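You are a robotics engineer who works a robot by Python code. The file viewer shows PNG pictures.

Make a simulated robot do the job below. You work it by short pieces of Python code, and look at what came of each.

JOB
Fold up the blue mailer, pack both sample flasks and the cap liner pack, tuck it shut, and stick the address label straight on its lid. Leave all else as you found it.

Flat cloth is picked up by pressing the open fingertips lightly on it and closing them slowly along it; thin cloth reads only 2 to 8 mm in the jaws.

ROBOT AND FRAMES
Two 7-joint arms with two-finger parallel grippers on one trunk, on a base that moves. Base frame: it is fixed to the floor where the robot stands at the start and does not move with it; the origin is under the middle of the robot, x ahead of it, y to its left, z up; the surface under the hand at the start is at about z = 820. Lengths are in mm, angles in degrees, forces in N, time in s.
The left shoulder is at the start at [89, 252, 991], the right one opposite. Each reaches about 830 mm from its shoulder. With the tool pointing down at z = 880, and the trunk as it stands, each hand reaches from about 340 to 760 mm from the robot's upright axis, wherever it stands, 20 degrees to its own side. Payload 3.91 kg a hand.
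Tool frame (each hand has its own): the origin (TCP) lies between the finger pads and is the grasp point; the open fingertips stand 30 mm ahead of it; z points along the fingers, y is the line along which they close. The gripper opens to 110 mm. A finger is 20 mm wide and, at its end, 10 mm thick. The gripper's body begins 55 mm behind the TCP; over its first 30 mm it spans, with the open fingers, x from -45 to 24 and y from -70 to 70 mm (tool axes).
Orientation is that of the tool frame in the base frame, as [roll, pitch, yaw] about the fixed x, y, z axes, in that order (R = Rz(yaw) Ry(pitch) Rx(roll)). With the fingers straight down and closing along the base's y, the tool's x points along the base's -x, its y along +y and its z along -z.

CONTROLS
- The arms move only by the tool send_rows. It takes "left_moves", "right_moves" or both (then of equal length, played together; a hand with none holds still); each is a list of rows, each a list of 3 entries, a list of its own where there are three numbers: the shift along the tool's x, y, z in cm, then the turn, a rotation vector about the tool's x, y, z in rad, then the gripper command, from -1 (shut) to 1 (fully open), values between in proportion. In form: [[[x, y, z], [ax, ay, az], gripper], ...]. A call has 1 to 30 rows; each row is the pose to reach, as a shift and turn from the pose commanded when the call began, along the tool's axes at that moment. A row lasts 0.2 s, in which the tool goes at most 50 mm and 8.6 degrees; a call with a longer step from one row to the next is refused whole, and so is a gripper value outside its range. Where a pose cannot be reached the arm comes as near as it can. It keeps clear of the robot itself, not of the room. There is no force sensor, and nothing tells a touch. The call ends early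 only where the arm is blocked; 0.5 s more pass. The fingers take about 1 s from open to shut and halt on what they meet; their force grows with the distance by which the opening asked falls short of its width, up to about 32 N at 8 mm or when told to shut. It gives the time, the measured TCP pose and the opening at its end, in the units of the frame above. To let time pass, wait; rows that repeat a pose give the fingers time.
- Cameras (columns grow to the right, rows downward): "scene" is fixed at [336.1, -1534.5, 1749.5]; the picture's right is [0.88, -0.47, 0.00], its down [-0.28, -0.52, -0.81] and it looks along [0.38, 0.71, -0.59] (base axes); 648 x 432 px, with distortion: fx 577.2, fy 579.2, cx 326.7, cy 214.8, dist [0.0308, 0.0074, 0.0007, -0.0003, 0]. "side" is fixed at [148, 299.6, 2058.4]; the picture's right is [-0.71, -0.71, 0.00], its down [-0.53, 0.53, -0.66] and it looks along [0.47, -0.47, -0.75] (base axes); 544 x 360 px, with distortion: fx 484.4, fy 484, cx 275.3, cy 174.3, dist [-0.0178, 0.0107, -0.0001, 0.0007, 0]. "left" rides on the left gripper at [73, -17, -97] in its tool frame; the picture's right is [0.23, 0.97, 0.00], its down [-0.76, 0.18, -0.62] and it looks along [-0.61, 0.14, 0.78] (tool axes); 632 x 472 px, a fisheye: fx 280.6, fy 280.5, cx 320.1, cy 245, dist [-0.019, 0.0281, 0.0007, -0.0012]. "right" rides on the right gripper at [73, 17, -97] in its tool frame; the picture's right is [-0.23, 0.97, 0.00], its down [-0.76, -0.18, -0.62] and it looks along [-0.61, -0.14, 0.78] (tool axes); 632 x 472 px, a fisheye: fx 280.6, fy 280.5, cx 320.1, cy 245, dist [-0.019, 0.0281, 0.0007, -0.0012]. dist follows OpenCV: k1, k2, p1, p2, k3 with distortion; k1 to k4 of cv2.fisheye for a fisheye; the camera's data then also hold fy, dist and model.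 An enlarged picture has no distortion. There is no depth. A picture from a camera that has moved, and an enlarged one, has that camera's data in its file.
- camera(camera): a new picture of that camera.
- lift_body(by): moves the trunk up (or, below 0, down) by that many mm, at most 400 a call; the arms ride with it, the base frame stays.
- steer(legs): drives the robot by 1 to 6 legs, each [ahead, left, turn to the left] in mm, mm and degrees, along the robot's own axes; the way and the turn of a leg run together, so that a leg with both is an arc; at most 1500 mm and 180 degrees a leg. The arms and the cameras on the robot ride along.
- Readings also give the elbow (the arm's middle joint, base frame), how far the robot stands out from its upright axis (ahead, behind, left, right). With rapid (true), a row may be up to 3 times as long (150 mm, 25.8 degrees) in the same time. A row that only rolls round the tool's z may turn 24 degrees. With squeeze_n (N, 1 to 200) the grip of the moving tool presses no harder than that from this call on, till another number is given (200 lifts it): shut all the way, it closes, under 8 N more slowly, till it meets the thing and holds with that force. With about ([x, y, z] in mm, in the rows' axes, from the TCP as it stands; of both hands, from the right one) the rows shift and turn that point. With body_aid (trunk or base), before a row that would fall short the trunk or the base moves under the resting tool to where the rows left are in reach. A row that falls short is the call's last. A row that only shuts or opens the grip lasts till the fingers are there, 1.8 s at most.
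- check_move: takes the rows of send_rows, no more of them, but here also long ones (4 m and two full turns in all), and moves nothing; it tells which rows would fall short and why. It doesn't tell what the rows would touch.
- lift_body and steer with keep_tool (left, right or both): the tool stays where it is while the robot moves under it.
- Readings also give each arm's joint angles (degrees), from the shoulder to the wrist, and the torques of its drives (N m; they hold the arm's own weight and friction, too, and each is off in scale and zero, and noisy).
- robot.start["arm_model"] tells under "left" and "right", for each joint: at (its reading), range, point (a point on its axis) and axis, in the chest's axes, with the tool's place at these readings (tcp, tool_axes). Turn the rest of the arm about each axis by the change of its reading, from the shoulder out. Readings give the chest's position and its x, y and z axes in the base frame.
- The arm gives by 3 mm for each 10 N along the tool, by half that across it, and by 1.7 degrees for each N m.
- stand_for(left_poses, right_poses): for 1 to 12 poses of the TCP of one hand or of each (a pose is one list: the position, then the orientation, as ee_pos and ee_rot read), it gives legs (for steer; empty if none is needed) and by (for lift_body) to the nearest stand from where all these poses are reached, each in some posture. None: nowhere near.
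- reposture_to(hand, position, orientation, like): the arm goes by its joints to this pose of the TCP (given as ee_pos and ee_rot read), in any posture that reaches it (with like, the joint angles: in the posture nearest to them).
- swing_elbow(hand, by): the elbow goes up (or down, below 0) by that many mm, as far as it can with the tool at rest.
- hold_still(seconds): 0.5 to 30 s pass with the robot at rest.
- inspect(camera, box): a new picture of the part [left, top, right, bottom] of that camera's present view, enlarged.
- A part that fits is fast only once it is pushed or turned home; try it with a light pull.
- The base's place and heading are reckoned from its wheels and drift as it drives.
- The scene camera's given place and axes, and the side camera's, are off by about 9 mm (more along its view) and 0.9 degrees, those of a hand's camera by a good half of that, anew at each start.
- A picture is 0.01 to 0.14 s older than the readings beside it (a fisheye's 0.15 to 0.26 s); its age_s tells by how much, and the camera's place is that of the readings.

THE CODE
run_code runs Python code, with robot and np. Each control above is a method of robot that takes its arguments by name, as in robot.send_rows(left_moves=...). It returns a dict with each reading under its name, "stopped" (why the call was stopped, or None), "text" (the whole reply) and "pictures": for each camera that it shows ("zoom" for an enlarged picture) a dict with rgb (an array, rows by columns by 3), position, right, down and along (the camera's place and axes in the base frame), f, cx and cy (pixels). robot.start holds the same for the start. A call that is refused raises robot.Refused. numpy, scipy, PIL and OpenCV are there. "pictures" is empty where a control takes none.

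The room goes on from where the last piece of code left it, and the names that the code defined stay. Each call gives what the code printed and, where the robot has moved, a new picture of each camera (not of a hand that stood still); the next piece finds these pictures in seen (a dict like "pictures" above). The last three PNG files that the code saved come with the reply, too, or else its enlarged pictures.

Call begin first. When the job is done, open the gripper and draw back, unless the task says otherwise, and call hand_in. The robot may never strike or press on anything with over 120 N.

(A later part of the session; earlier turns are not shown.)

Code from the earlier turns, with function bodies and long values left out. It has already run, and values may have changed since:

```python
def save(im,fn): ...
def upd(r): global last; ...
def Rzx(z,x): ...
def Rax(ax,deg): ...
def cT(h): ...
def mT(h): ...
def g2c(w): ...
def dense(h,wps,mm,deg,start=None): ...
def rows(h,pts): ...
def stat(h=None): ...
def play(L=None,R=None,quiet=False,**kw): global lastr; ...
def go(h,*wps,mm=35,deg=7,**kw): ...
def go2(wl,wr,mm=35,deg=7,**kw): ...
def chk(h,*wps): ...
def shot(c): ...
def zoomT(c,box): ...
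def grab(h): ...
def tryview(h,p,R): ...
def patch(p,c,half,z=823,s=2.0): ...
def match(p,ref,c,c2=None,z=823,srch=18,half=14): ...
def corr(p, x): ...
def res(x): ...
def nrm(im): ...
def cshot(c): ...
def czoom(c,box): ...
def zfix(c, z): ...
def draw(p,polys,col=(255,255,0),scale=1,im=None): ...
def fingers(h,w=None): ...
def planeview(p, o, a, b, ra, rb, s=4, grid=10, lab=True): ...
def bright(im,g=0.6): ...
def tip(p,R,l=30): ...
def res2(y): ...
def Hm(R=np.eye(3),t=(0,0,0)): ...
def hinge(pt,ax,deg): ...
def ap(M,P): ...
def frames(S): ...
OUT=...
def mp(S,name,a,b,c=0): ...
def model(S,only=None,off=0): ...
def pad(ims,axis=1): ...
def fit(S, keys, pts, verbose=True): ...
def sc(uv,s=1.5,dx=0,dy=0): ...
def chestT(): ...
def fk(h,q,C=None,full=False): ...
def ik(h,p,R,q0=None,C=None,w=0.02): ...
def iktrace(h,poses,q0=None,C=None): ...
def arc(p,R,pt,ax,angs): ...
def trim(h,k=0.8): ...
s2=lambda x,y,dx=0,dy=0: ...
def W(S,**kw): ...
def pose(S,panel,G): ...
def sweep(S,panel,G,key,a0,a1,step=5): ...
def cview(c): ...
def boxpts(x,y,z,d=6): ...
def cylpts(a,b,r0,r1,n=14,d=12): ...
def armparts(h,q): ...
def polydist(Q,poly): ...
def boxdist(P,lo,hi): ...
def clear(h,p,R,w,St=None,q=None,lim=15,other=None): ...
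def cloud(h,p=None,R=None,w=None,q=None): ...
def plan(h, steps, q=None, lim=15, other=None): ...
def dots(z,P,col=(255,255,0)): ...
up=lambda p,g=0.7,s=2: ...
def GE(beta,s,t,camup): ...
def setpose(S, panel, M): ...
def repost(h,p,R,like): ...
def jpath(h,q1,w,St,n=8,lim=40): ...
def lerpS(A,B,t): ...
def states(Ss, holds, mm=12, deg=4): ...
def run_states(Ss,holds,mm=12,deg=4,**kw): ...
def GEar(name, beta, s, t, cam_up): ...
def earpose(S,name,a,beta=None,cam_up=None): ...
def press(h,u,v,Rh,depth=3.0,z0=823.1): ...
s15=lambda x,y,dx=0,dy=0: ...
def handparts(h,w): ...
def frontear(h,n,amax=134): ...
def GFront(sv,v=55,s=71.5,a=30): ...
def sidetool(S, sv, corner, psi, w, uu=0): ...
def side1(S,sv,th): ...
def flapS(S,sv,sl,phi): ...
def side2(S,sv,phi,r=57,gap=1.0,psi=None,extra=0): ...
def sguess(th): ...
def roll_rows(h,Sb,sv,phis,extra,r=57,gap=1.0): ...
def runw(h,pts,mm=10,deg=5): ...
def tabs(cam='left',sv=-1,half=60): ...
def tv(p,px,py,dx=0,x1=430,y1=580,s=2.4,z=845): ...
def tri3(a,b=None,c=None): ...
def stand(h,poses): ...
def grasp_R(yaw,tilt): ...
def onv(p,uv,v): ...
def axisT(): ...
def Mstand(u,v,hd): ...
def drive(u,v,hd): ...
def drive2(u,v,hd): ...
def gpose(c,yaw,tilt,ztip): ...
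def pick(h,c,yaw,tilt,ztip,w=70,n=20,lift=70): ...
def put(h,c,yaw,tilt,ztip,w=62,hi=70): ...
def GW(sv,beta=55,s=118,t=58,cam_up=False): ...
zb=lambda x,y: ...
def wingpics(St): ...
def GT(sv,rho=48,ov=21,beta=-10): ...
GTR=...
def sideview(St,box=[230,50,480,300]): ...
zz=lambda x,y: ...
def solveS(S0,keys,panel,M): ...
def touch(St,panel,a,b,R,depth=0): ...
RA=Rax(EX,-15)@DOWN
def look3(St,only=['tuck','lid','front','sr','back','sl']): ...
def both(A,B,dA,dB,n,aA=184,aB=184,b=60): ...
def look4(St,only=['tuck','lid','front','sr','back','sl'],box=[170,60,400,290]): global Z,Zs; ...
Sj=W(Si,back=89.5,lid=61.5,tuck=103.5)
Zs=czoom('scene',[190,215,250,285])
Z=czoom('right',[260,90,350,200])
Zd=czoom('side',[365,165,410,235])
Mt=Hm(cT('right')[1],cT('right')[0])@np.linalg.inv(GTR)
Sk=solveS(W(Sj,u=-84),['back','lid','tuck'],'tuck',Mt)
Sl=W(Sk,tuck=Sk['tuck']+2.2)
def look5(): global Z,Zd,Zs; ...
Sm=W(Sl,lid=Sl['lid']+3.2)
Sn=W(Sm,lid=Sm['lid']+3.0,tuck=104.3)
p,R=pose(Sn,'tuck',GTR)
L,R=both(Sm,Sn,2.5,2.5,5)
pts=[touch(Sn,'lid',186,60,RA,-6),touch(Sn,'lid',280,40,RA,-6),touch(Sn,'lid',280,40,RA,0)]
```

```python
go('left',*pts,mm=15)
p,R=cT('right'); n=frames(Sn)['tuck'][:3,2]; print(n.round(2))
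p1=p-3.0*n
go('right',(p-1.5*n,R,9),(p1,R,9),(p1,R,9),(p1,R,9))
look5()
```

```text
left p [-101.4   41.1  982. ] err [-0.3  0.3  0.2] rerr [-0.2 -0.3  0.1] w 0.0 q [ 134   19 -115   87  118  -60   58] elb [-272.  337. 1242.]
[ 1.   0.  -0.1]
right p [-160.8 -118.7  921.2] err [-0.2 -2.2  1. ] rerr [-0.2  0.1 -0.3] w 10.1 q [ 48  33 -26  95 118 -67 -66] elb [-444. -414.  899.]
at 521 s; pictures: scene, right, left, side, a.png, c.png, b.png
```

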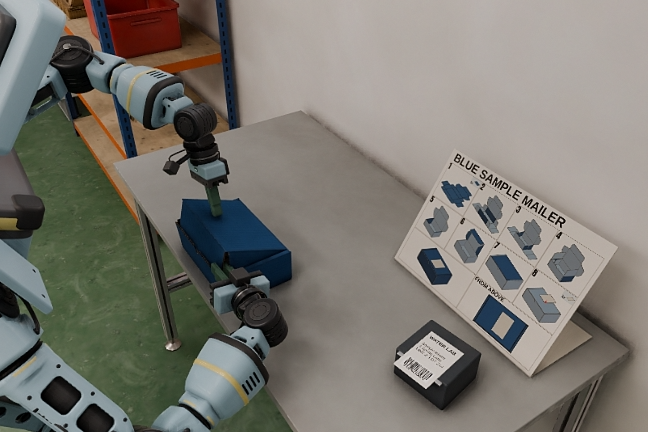

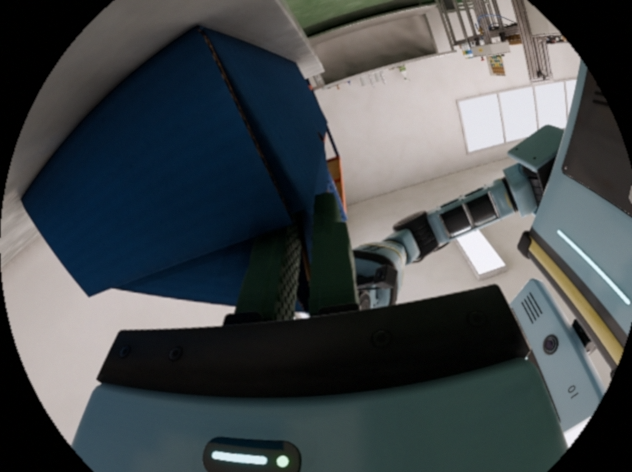

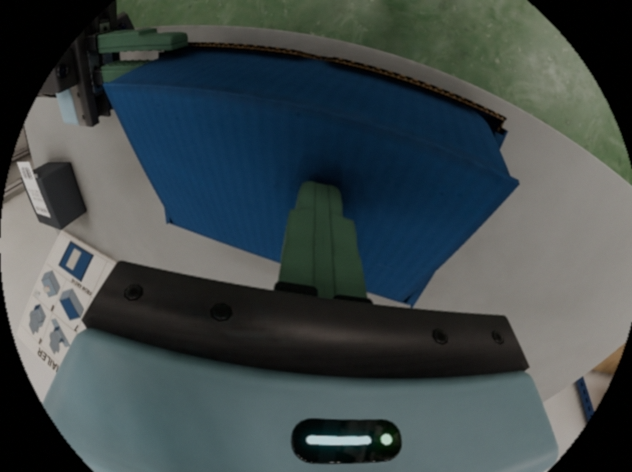

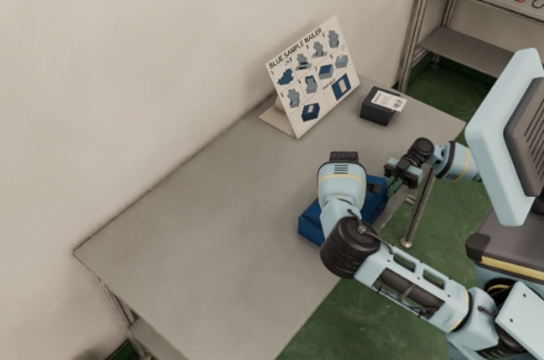

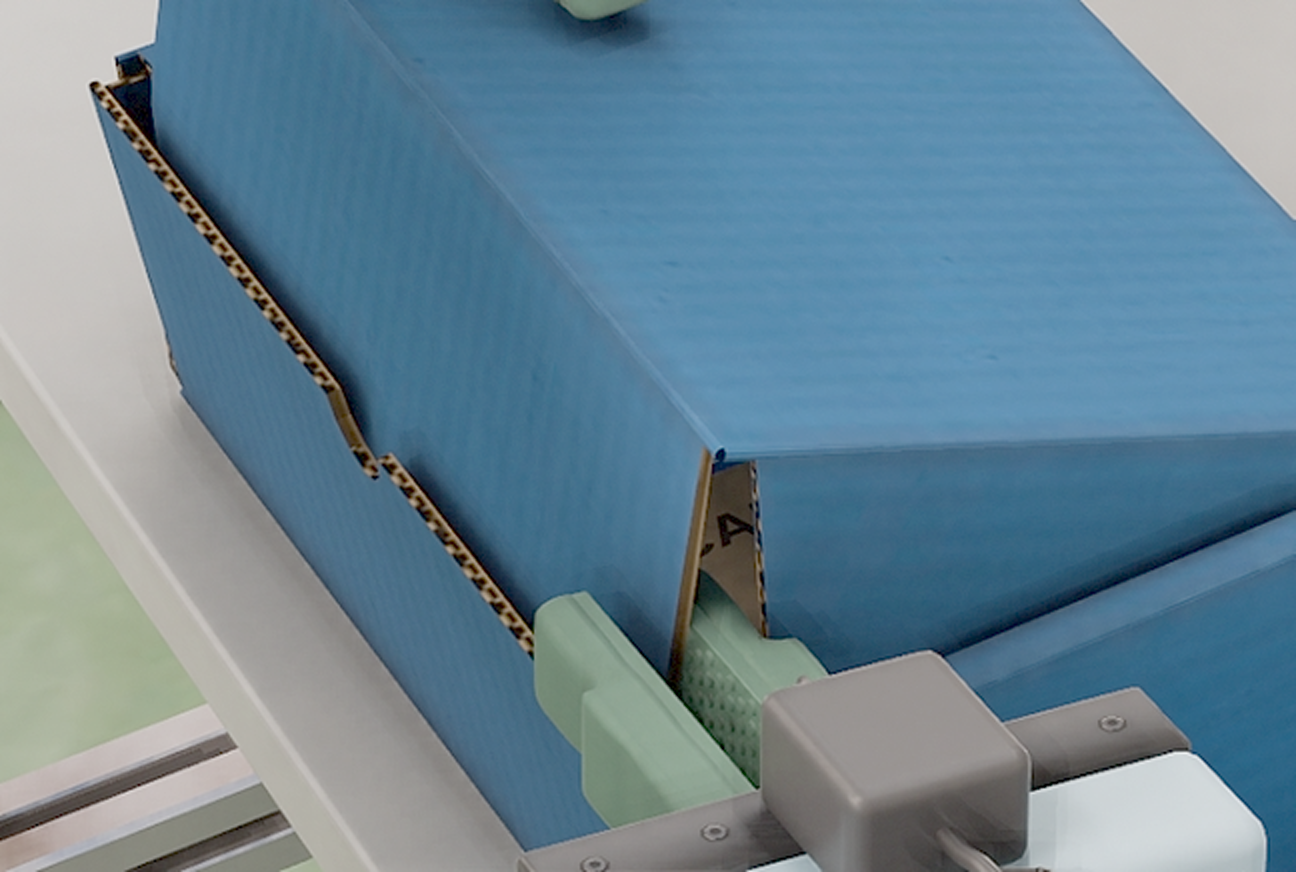

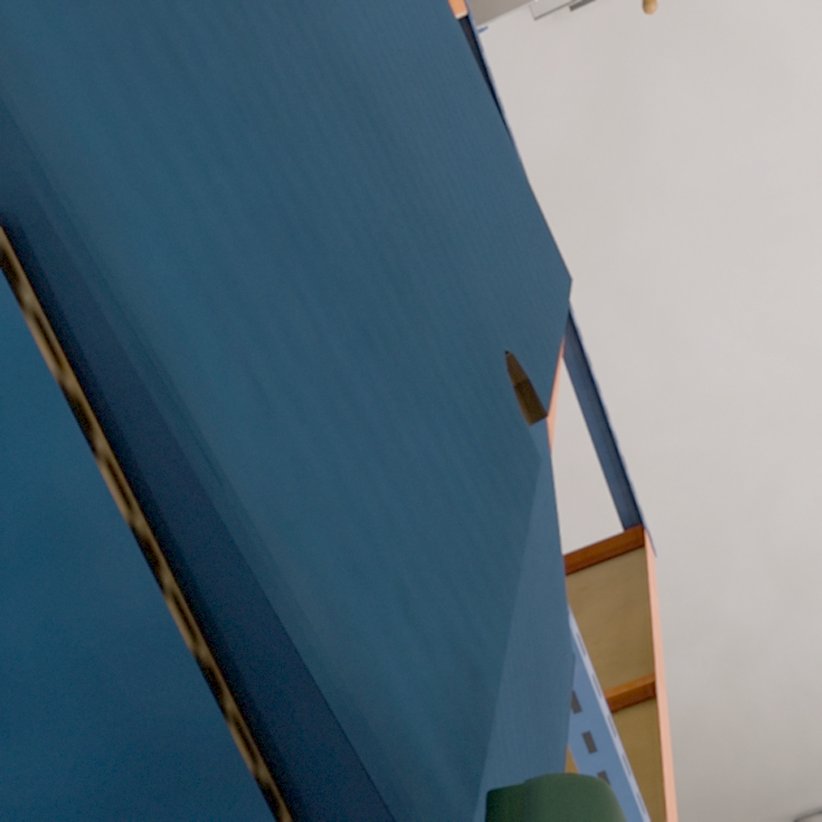

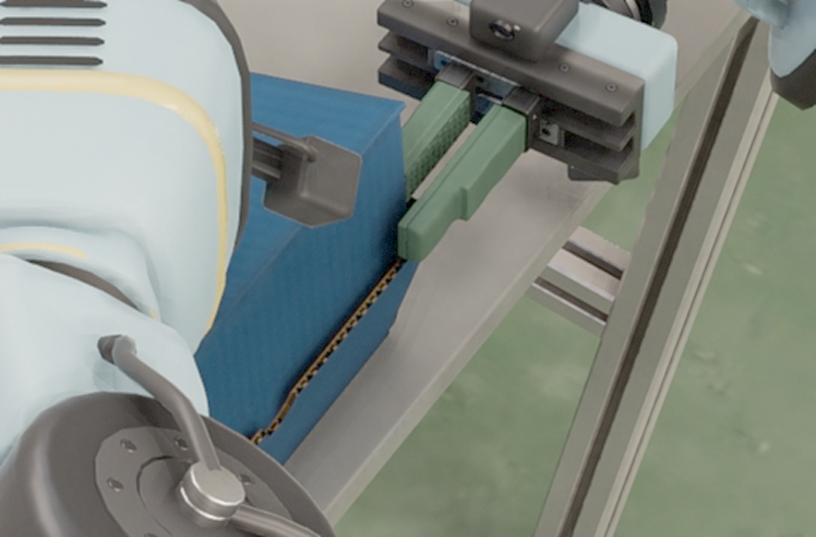

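```python
p,R=cT('right')
go('right',(p-15*R[:,2]+[0,0,1],R),(p-45*R[:,2]+[0,0,3],R),mm=6)
look5()
```

```text
right p [-161.2 -162.4  927.9] err [-1.1 -1.   0.8] rerr [-0.2  0.1 -0.4] w 10.0 q [ 48  37 -22  94 123 -71 -68] elb [-452. -441.  910.]
at 523 s; pictures: scene, right, side, a.png, c.png, b.png
```

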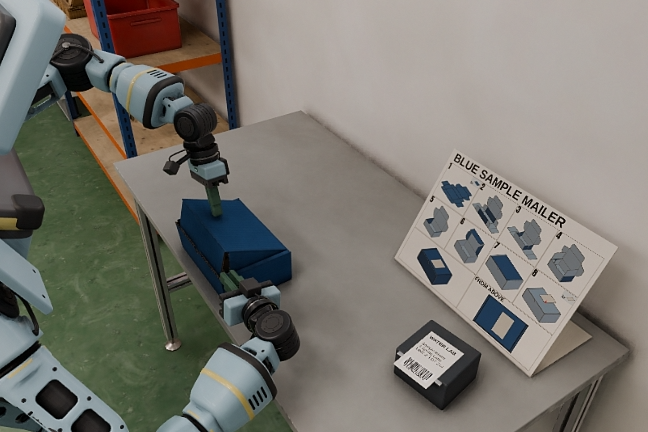

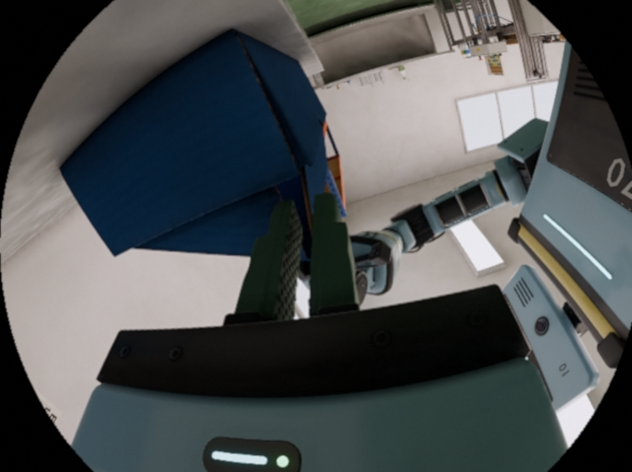

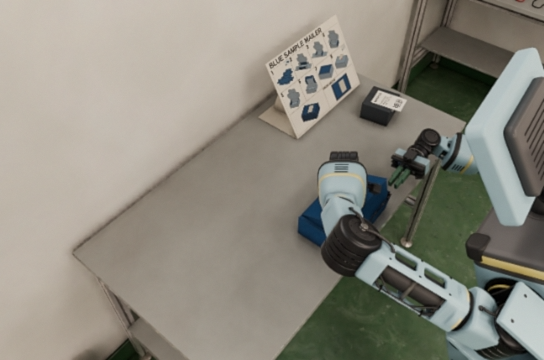

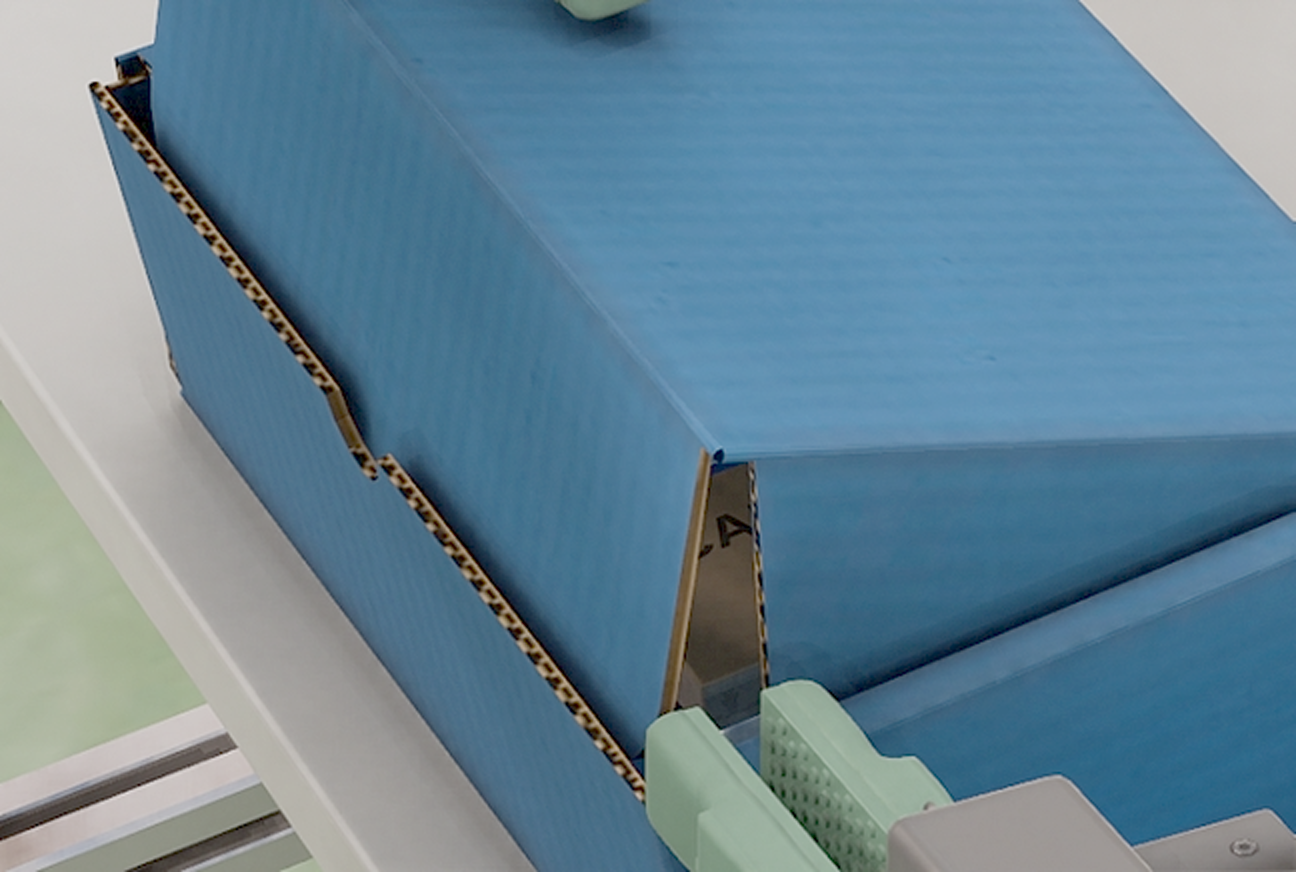

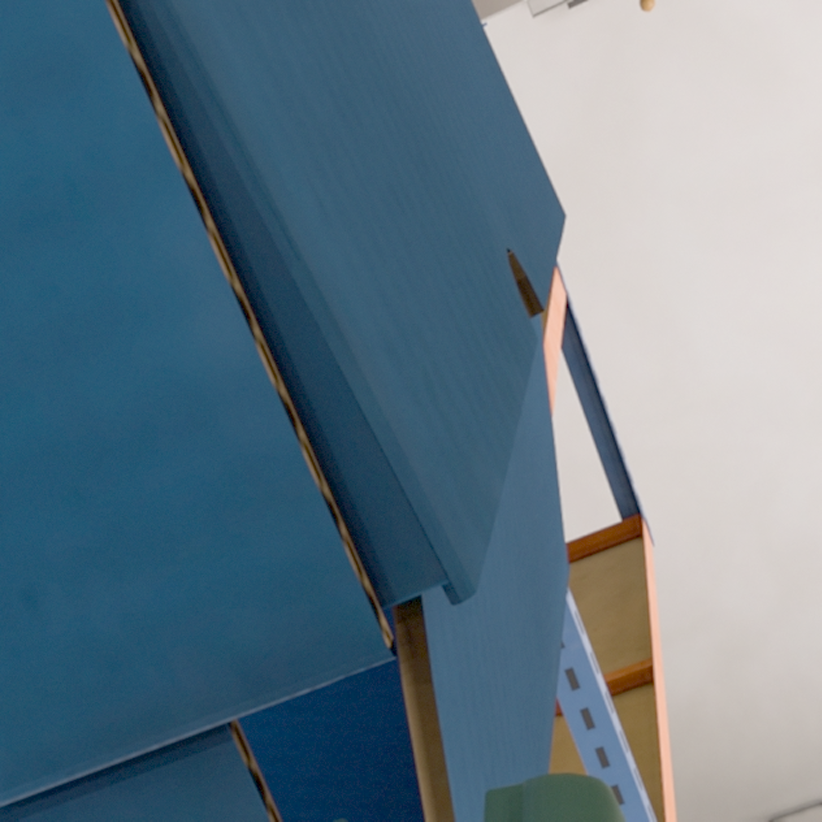

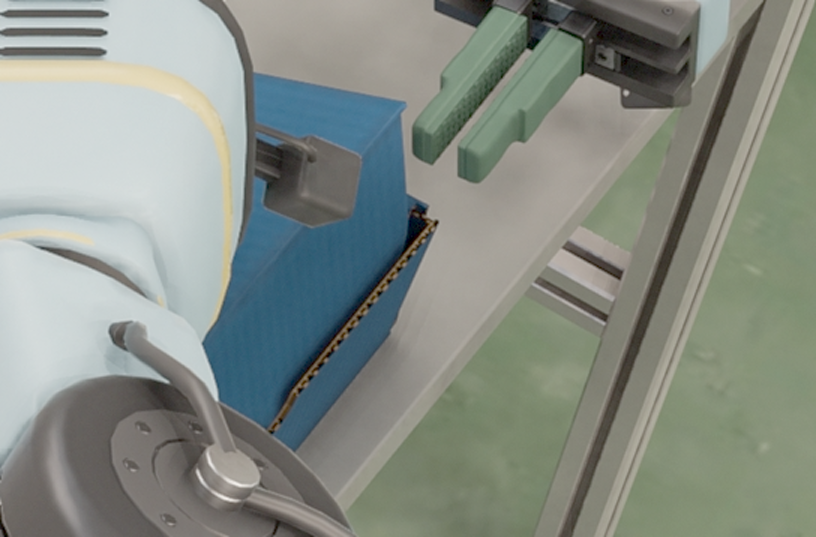

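```python
p,R=cT('right')
go('right',(p-50*R[:,2]+[0,0,25],R,60),mm=20)
So=W(Sn,back=89,lid=Sn['back']+Sn['lid']-89,front=85,tuck=98)
def lidgo(S0,lids,a=280,b=40,d=0,R=RA):
    for l in lids:
        St=W(S0,lid=l); go('left',touch(St,'lid',a,b,R,d),mm=4)
    return St
St=lidgo(So,[72,77,82])
def look6(St):
    global Zs,Z
    Zs=czoom('scene',[165,180,305,310]); Z=cshot('right')
    save(draw(Zs,model(St,only=['lid','front','sr']),im=up(Zs,.6,2),scale=2),'a.png'); save(up(Z,.6,2),'c.png')
look6(St)
```

```text
right p [-159.7 -214.   957.2] err [-0.2 -2.7  0.8] rerr [-0.4  0.2  0. ] w 59.5 q [ 48  42 -19  93 128 -76 -68] elb [-454. -467.  930.]
left p [-101.6   40.8  976. ] err [-0.9 -0.1  1.4] rerr [-0.2 -0.2  0.1] w 0.0 q [ 134   18 -116   86  119  -59   57] elb [-270.  335. 1247.]
left p [-105.1   42.5  968. ] err [-1.3  1.6  3.1] rerr [-0.2 -0.2  0.1] w 0.0 q [ 134   18 -117   87  118  -58   58] elb [-272.  336. 1241.]
left p [-105.7   41.5  956.7] err [0.2 0.6 1.6] rerr [-0.2 -0.2  0.1] w 0.0 q [ 133   18 -117   88  117  -57   58] elb [-265.  337. 1236.]
at 527 s; pictures: scene, right, left, side, a.png, c.png
```

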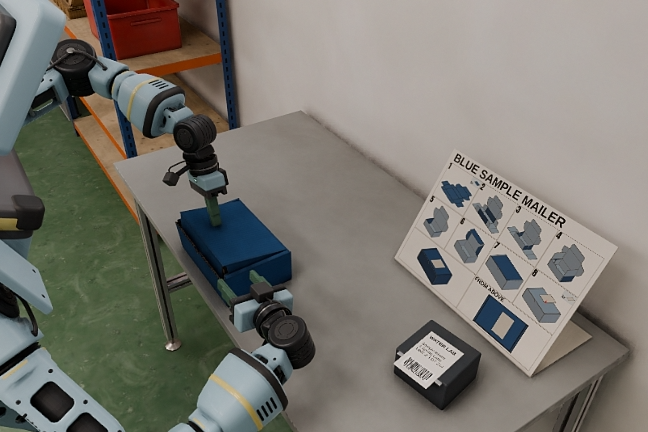

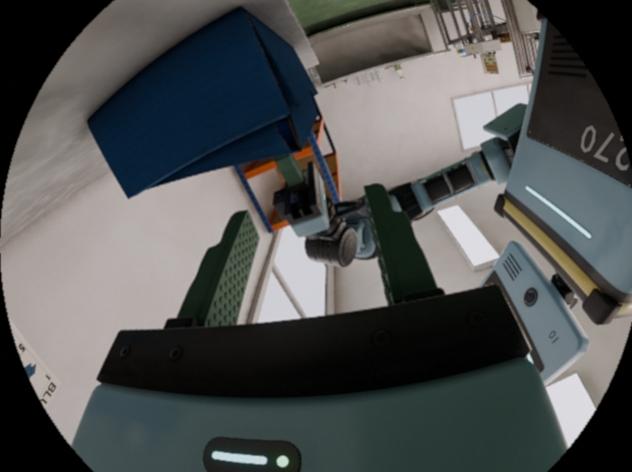

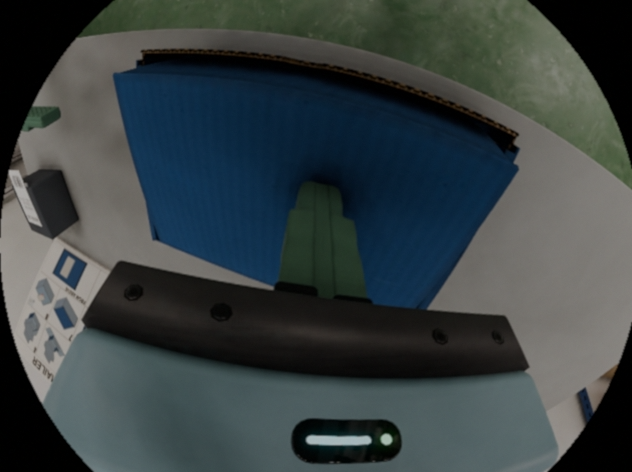

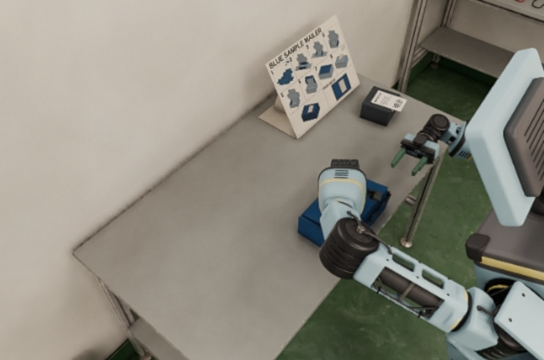

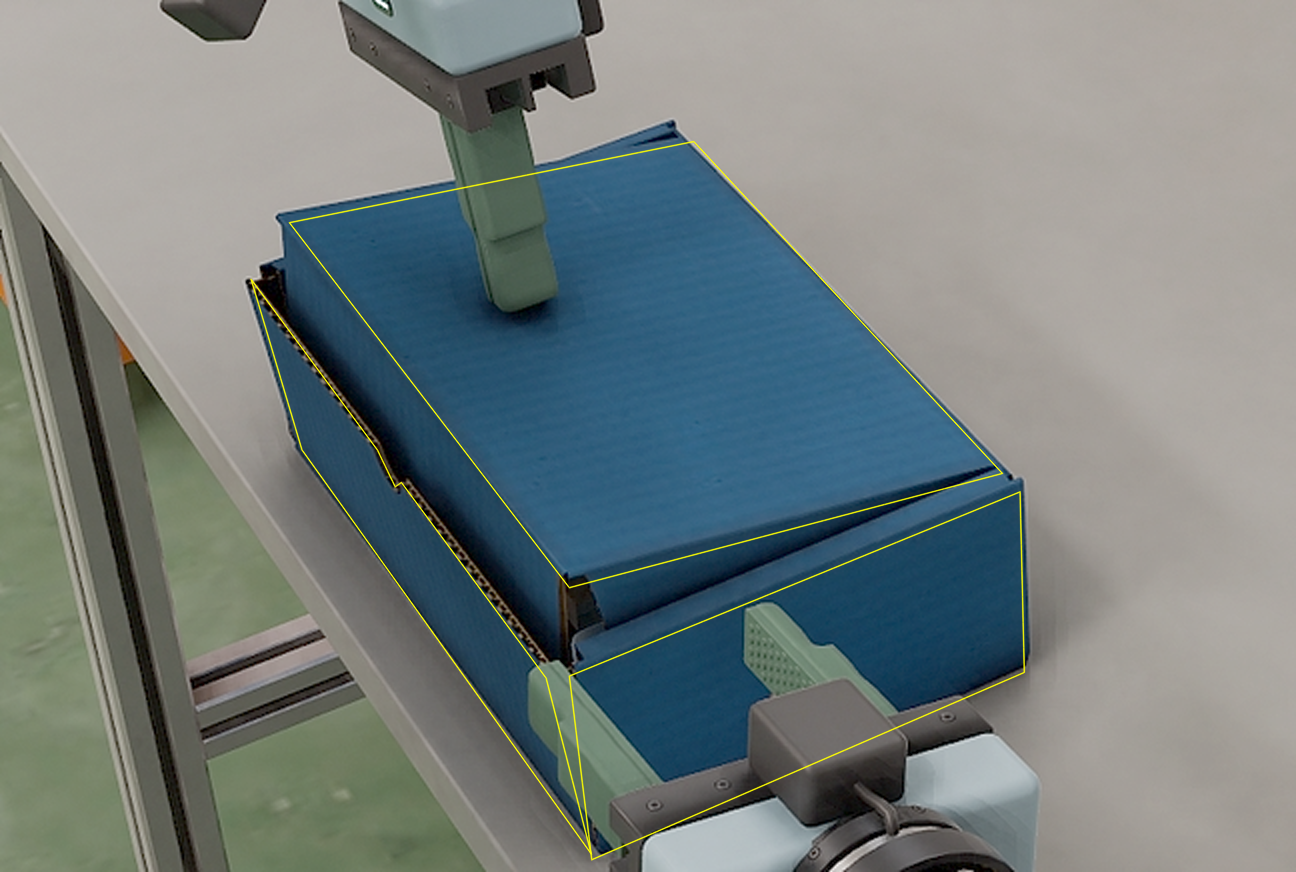

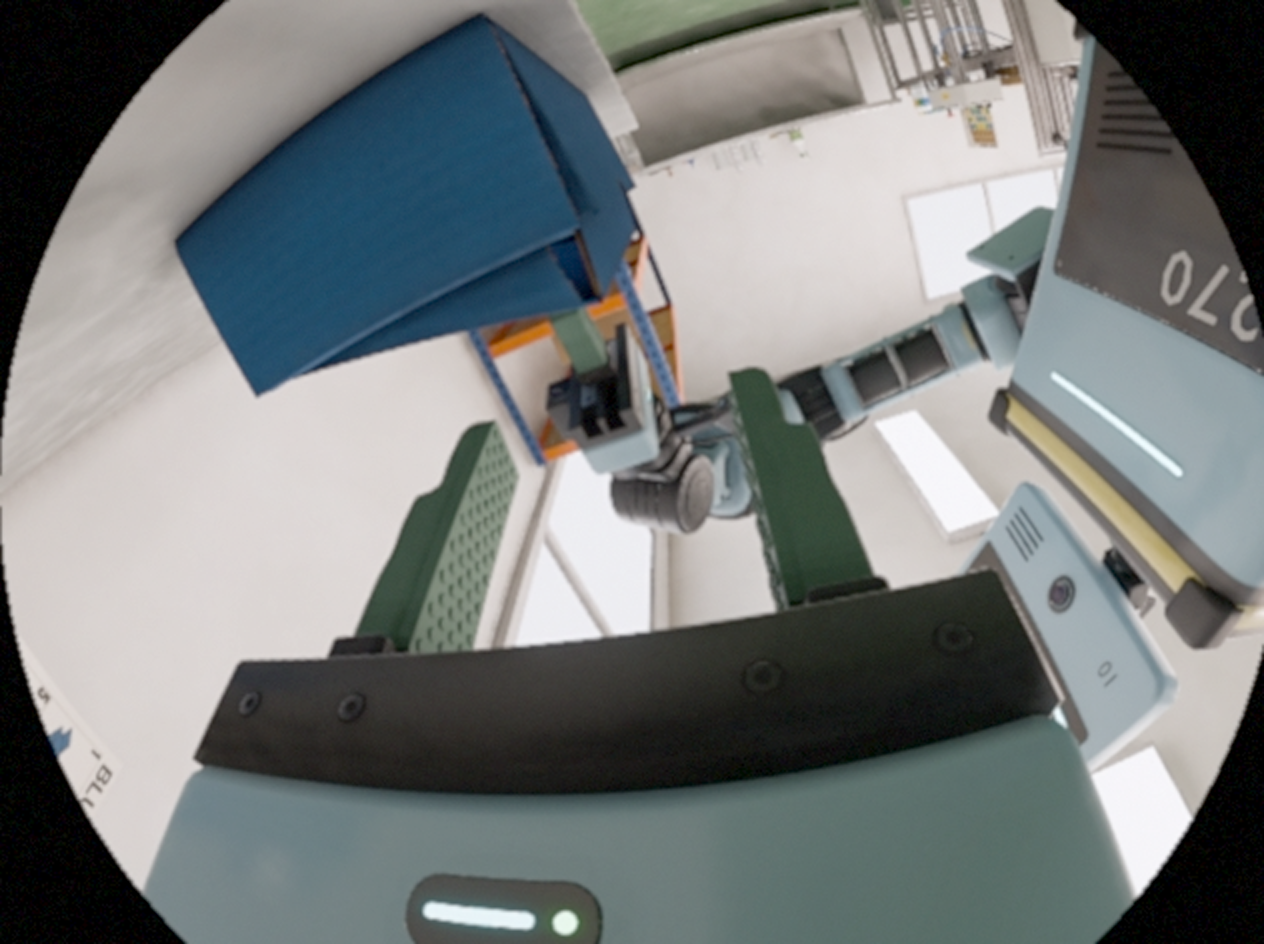

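```python
So=W(So,v=4.5)
St=lidgo(So,[86,89,91.5],b=38)
look6(St)
```

```text
left p [-106.7   41.6  948.6] err [0.3 0.5 1.6] rerr [-0.2 -0.2  0.1] w 0.0 q [ 132   18 -118   88  116  -56   59] elb [-267.  337. 1233.]
left p [-107.2   42.3  941.5] err [0.2 1.3 0.5] rerr [-0.1 -0.1  0.1] w 0.0 q [ 132   18 -118   88  115  -56   59] elb [-266.  336. 1228.]
left p [-116.3   41.9  937.3] err [0.8 0.8 1.4] rerr [ 0.  -0.2  0.1] w 0.0 q [ 132   19 -118   91  114  -54   61] elb [-266.  340. 1230.]
at 530 s; pictures: scene, left, side, a.png, c.png
```

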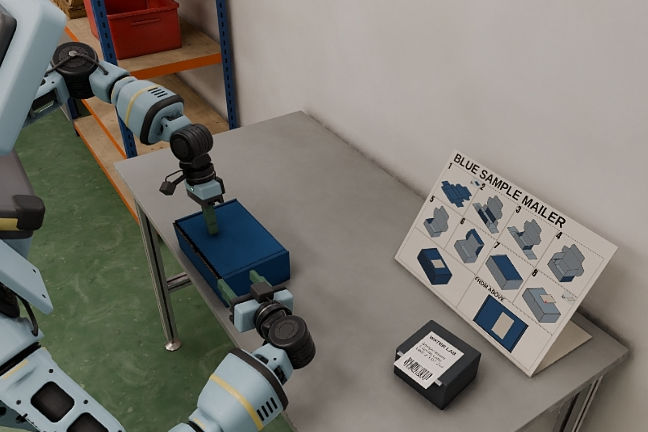

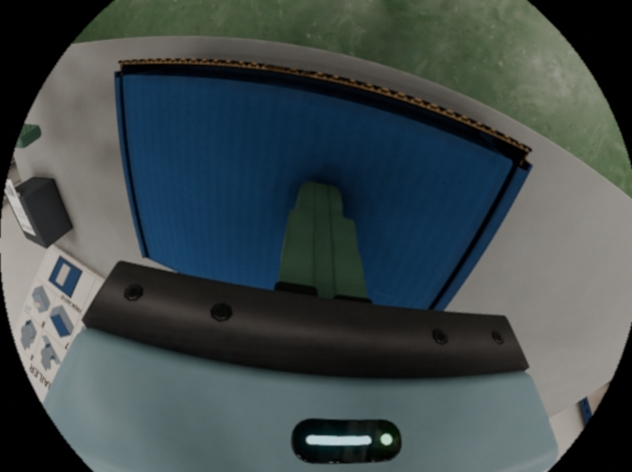

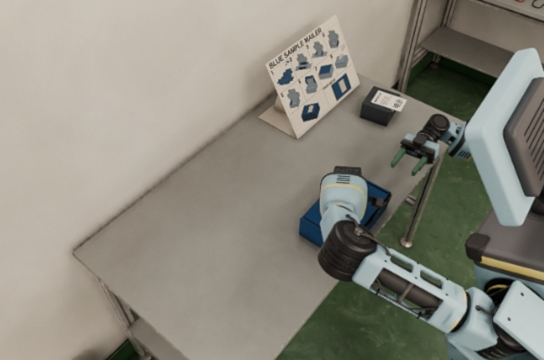

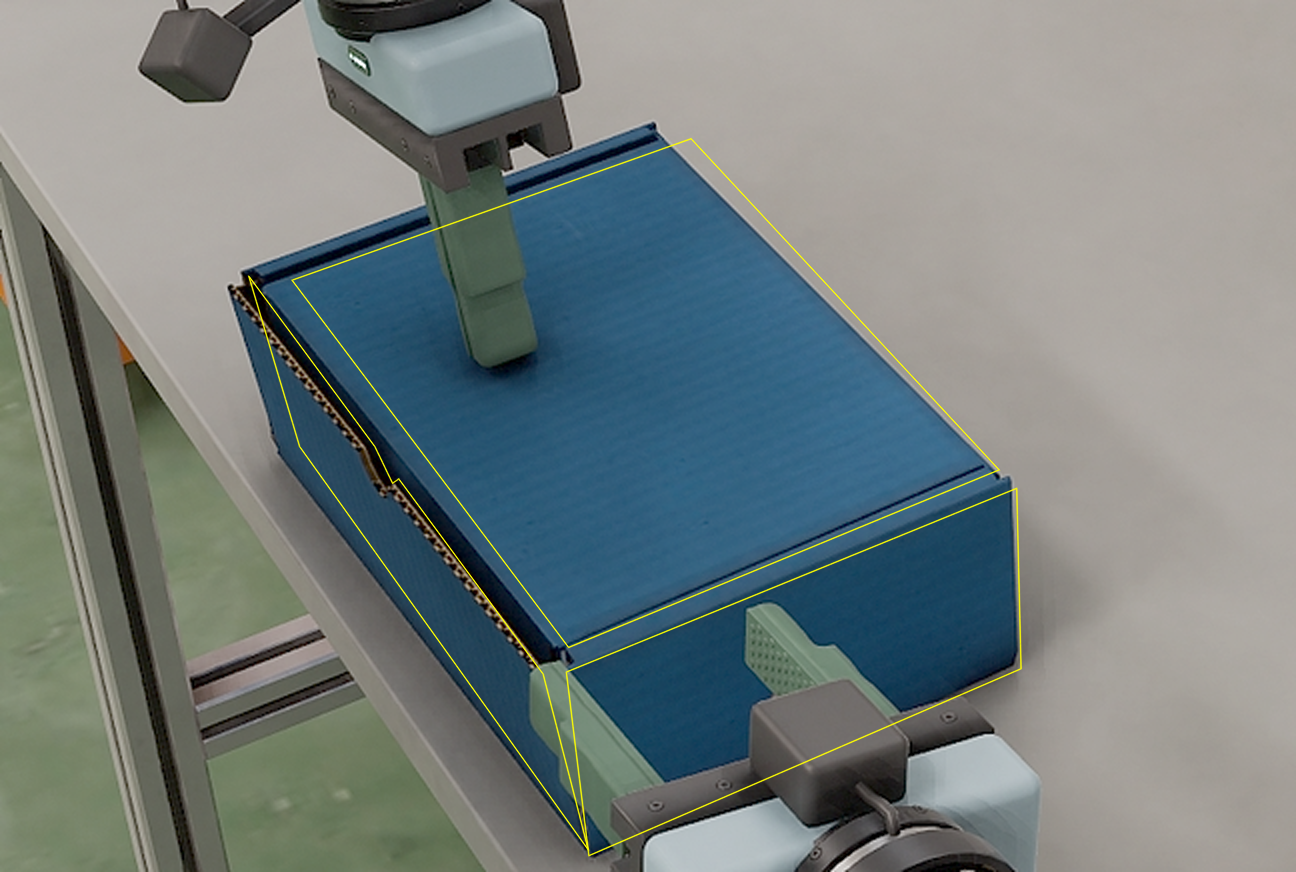

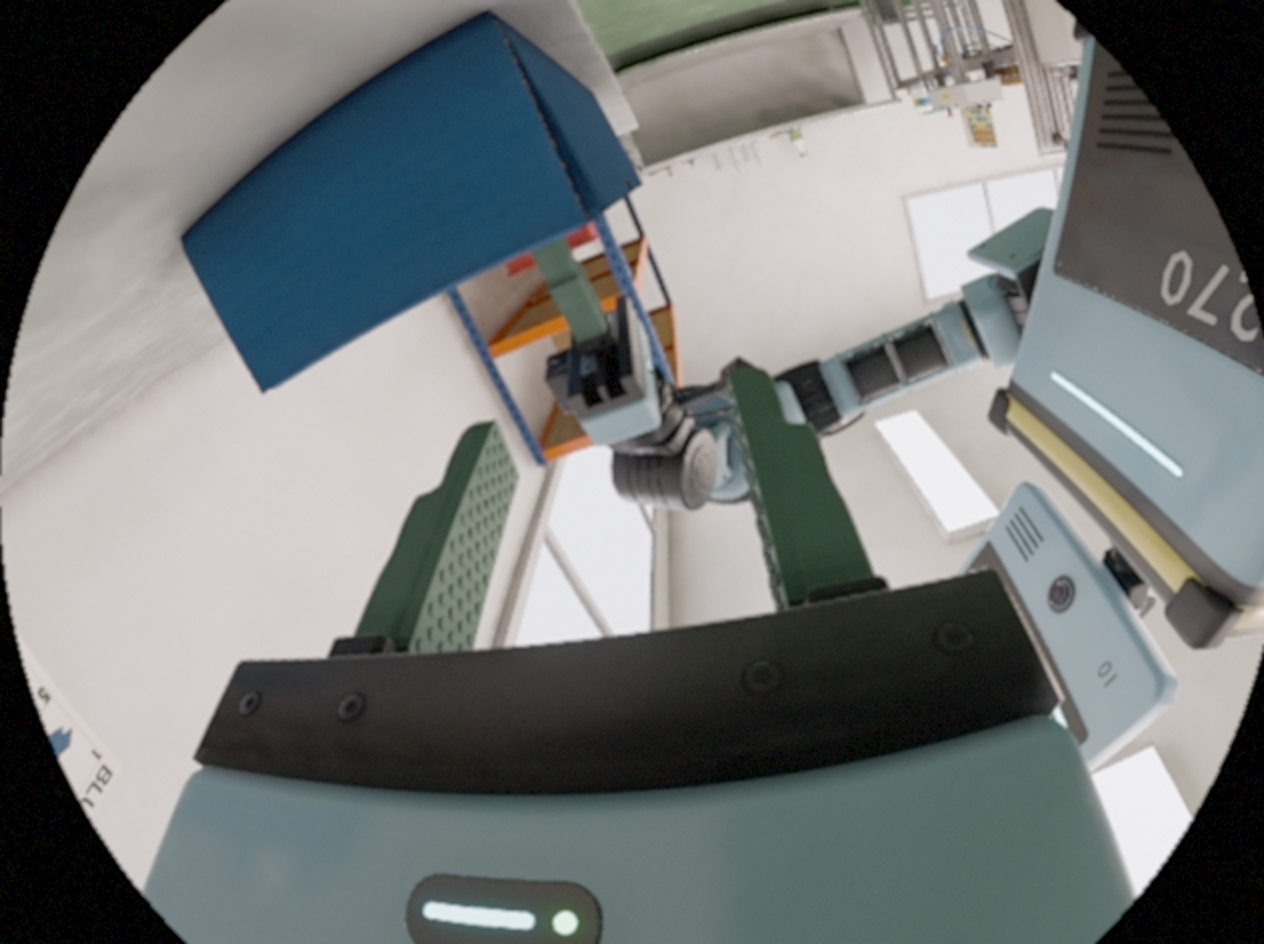

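```python
p,R=cT('left')
go('left',(p-[0,0,2.5],R),mm=2)
robot.hold_still(seconds=1)
go('left',(p+[0,0,6],R),mm=3)
go('left',(p+[0,0,50],R),mm=20)
upd(robot.hold_still(seconds=3))
Zs=czoom('scene',[165,180,305,310]); save(up(Zs,.6,2),'a.png')
Z=czoom('right',[70,0,340,220]); save(up(Z,.6,2),'c.png')
Zl=cshot('left'); save(up(Zl,.6,2),'b.png')
```

```text
left p [-117.3   41.9  934.8] err [-0.2  0.8  1.4] rerr [ 0.  -0.2  0.1] w 0.0 q [ 132   19 -118   90  114  -54   61] elb [-264.  336. 1227.]
left p [-115.7   41.7  941.3] err [ 1.3  0.6 -0.6] rerr [ 0.  -0.2  0.1] w 0.0 q [ 132   19 -118   91  114  -55   61] elb [-267.  341. 1229.]
left p [-116.6   41.1  986.6] err [ 0.5 -0.   0.7] rerr [ 0.  -0.2  0.1] w 0.0 q [ 136   19 -117   91  118  -58   60] elb [-277.  341. 1256.]
at 536 s; pictures: scene, left, side, a.png, c.png, b.png
```

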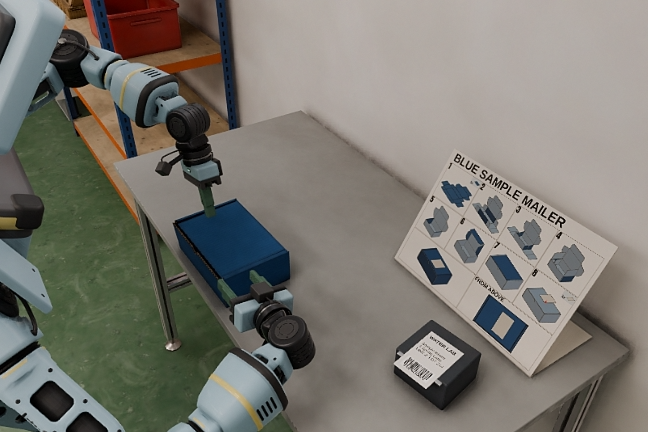

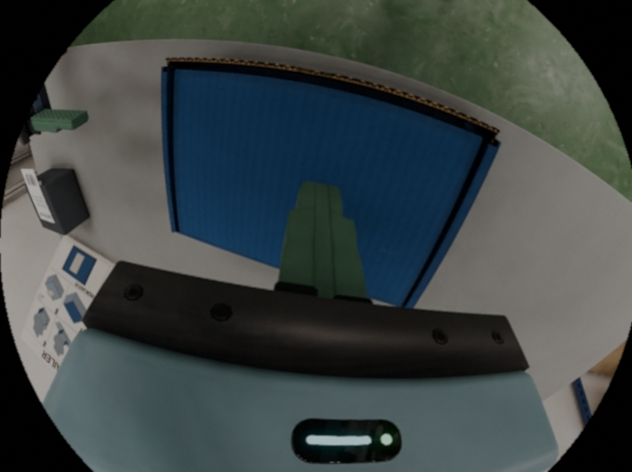

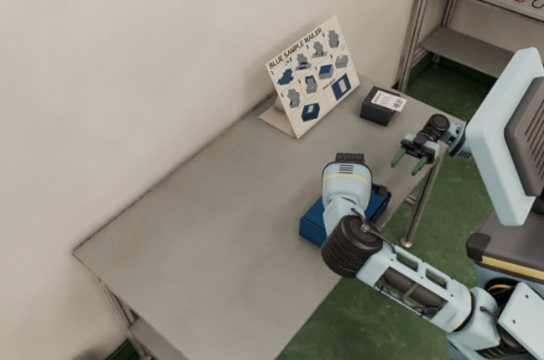

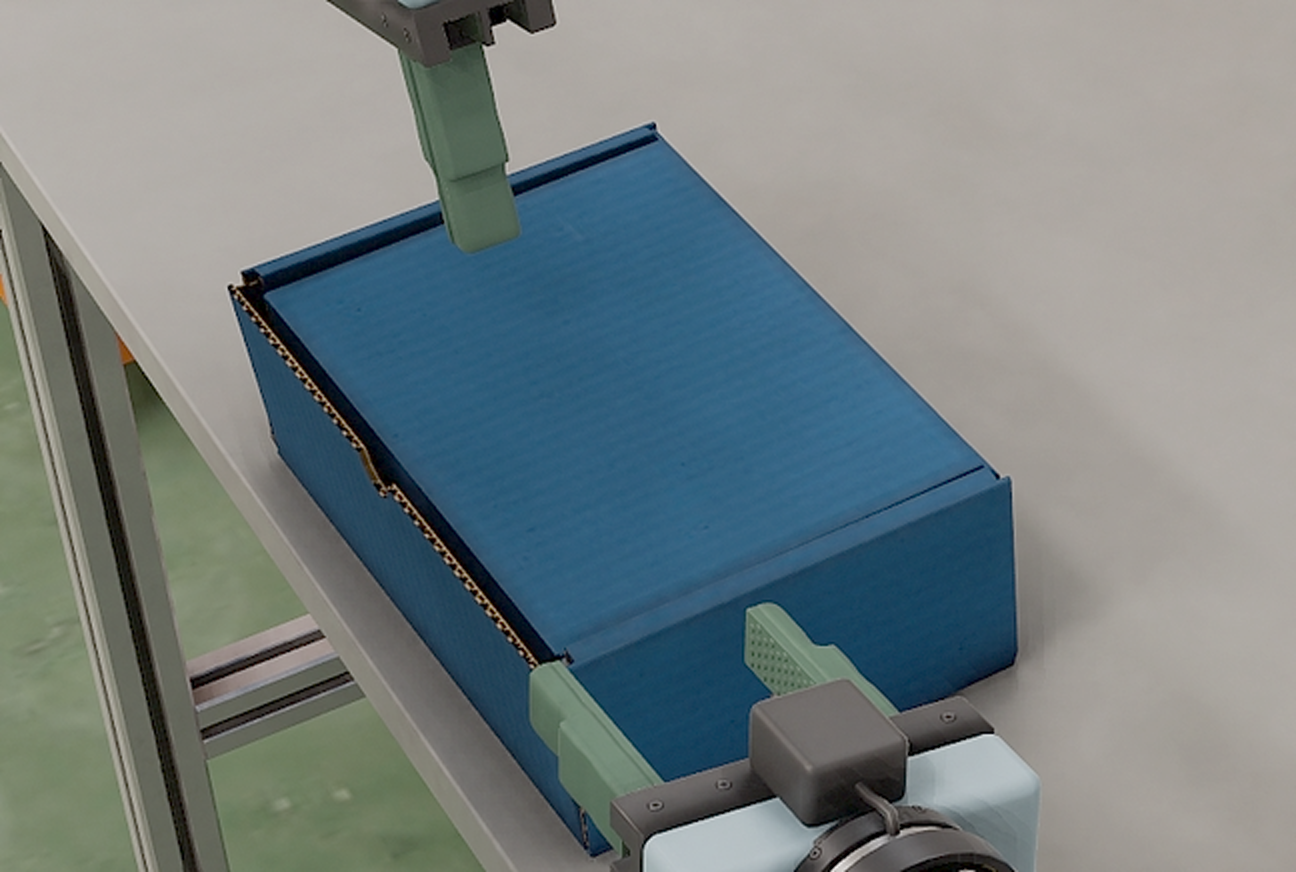

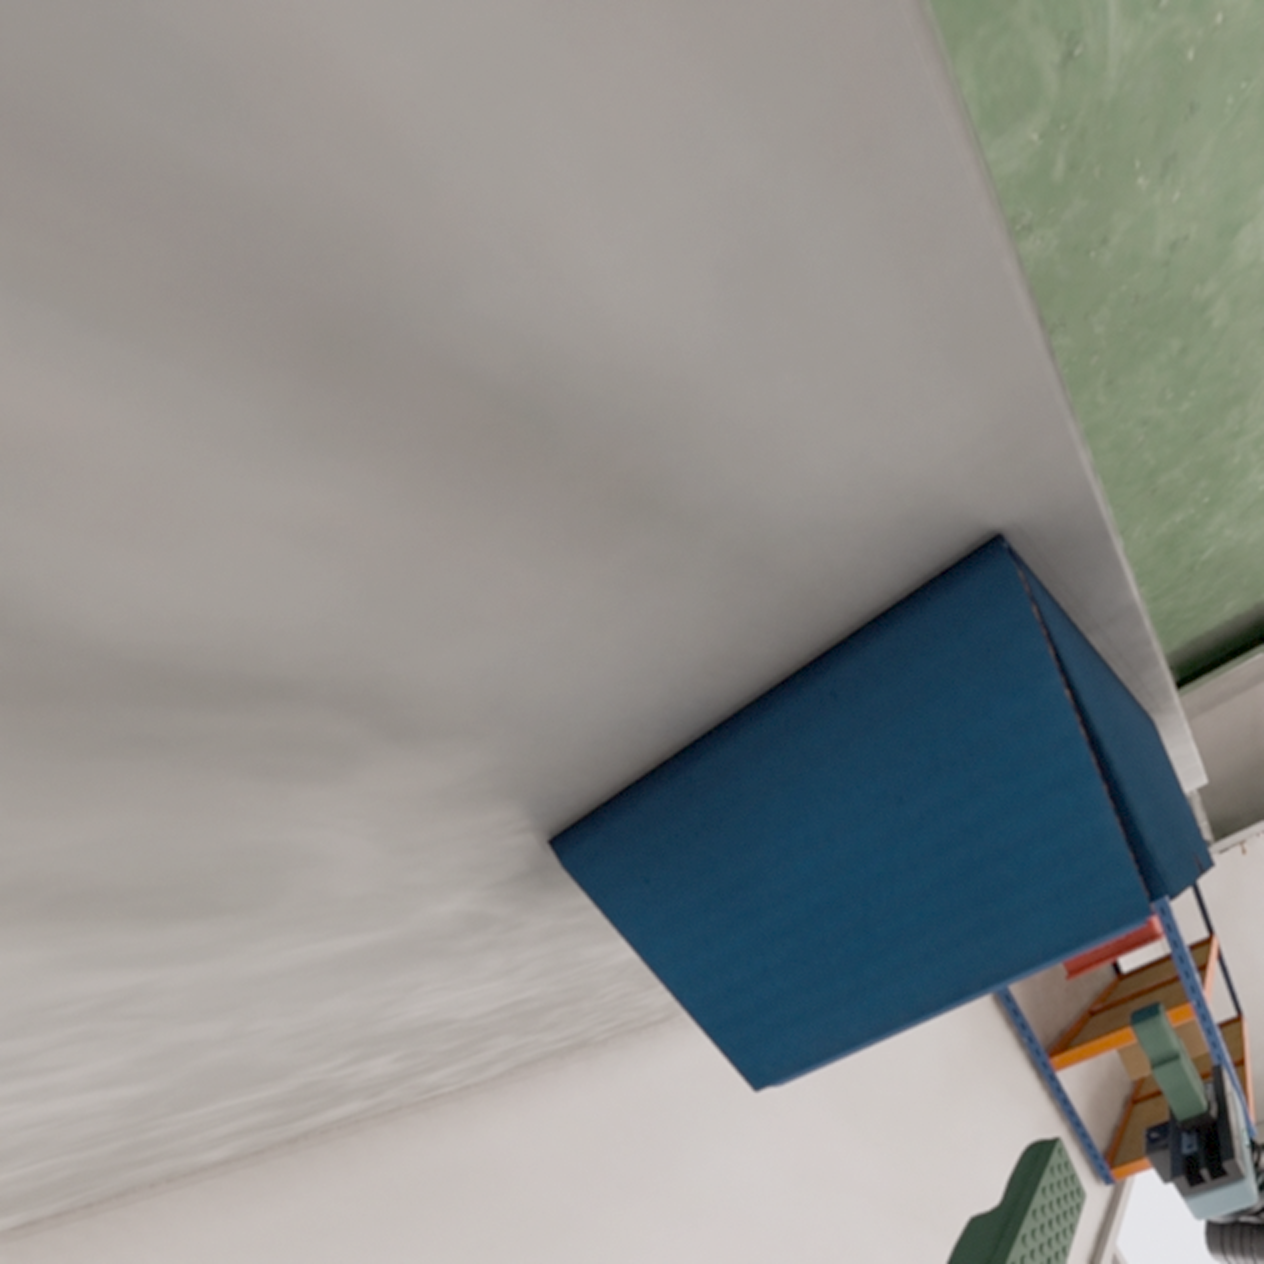

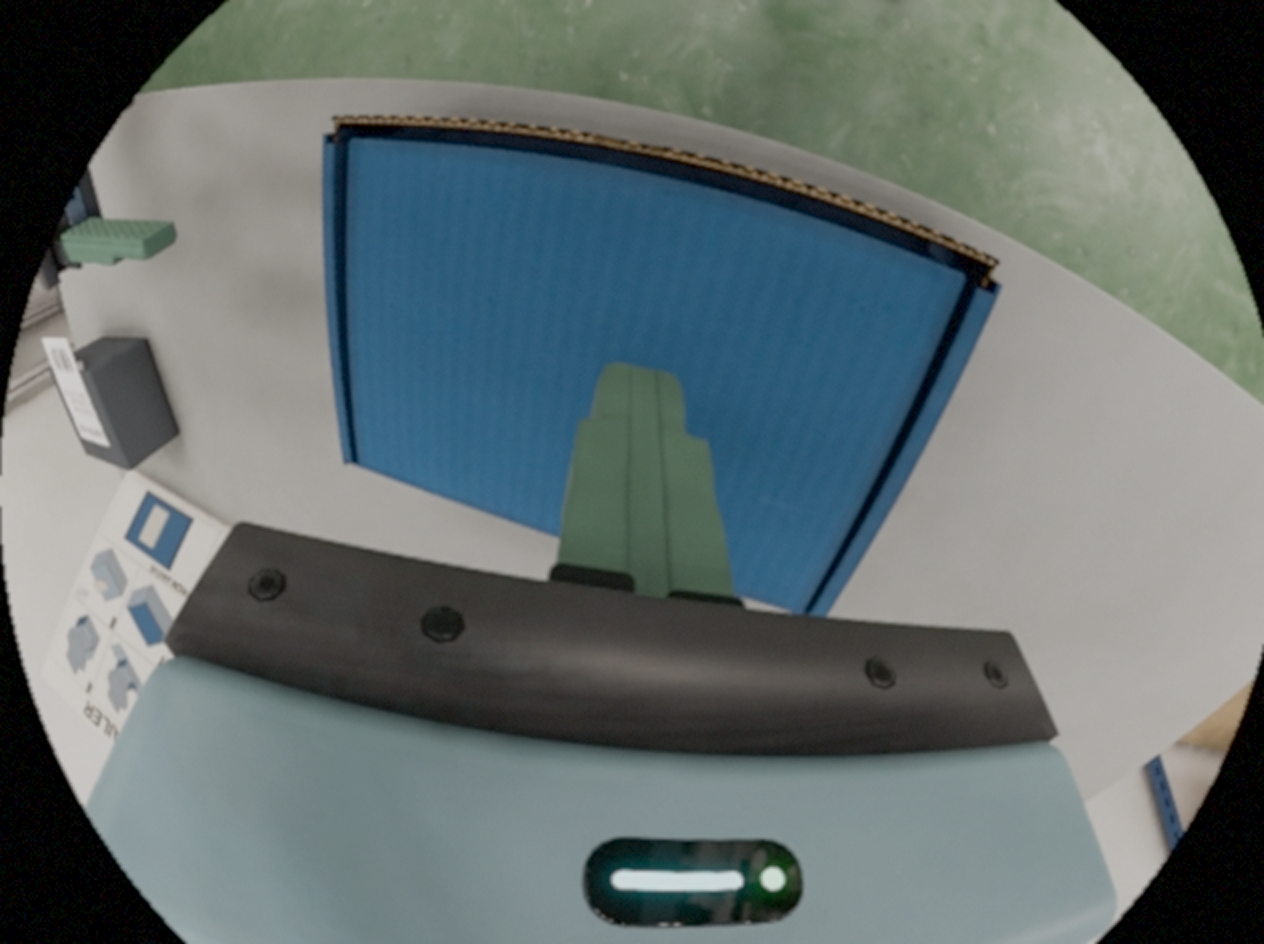

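```python
print(OUT['sl'])
ps=[(Zs,s2(241,270),'sl',(-81,210,-1.5)),(Zs,s2(655,123),'sl',(81,210,-1.5)),(Zs,s2(1011,478),'sr',(81,-210,-1.5)),(Zs,s2(1015,662),'sr',(81,-125.5,-1.5)),(Zs,s2(590,856),'sr',(-81,-125.5,-1.5)),(Zs,s2(568,665),'sr',(-81,-210,-1.5)),(Zs,s2(229,287),'front',(-164.5,123,-1.5)),(Zs,s2(383,494),'front',(-155,0,-1))]
pl=[(Zl,s2(323,135),'sr',(-81,-210,-1.5)),(Zl,s2(344,462),'sr',(81,-210,-1.5)),(Zl,s2(1001,286),'sl',(-81,210,-1.5)),(Zl,s2(333,119),'front',(-164.5,-123,-1)),(Zl,s2(997,263),'front',(-164.5,123,-1))]
SC=W(So,back=90,lid=90.5,tuck=88,sl=90,sr=90)
S1=dict(SC); fit(S1,['u','v','yaw','front'],ps)
S2=dict(SC); fit(S2,['u','v','yaw','front'],pl)
SC=S1
```

```text
[(-82.5, 125.5), (-82.5, 209), (82.5, 209), (82.5, 125.5)]
{'u': -87.5, 'v': 6.1, 'yaw': 1.8, 'front': 85.4} res [ 2.1 -1.4 -3.6 -1.4 -1.9  0.9 -0.4  1.4  3.6  0.6  2.4  1.8 -0.6 -0.9 -0.2 -2.5]
{'u': -87.7, 'v': 8.5, 'yaw': 2.1, 'front': 86.5} res [ 0.9  0.3  0.5 -1.9 -0.4  0.   1.1  0.3 -0.6 -0.4]
at 536 s; pictures: none, as the robot has not moved
```

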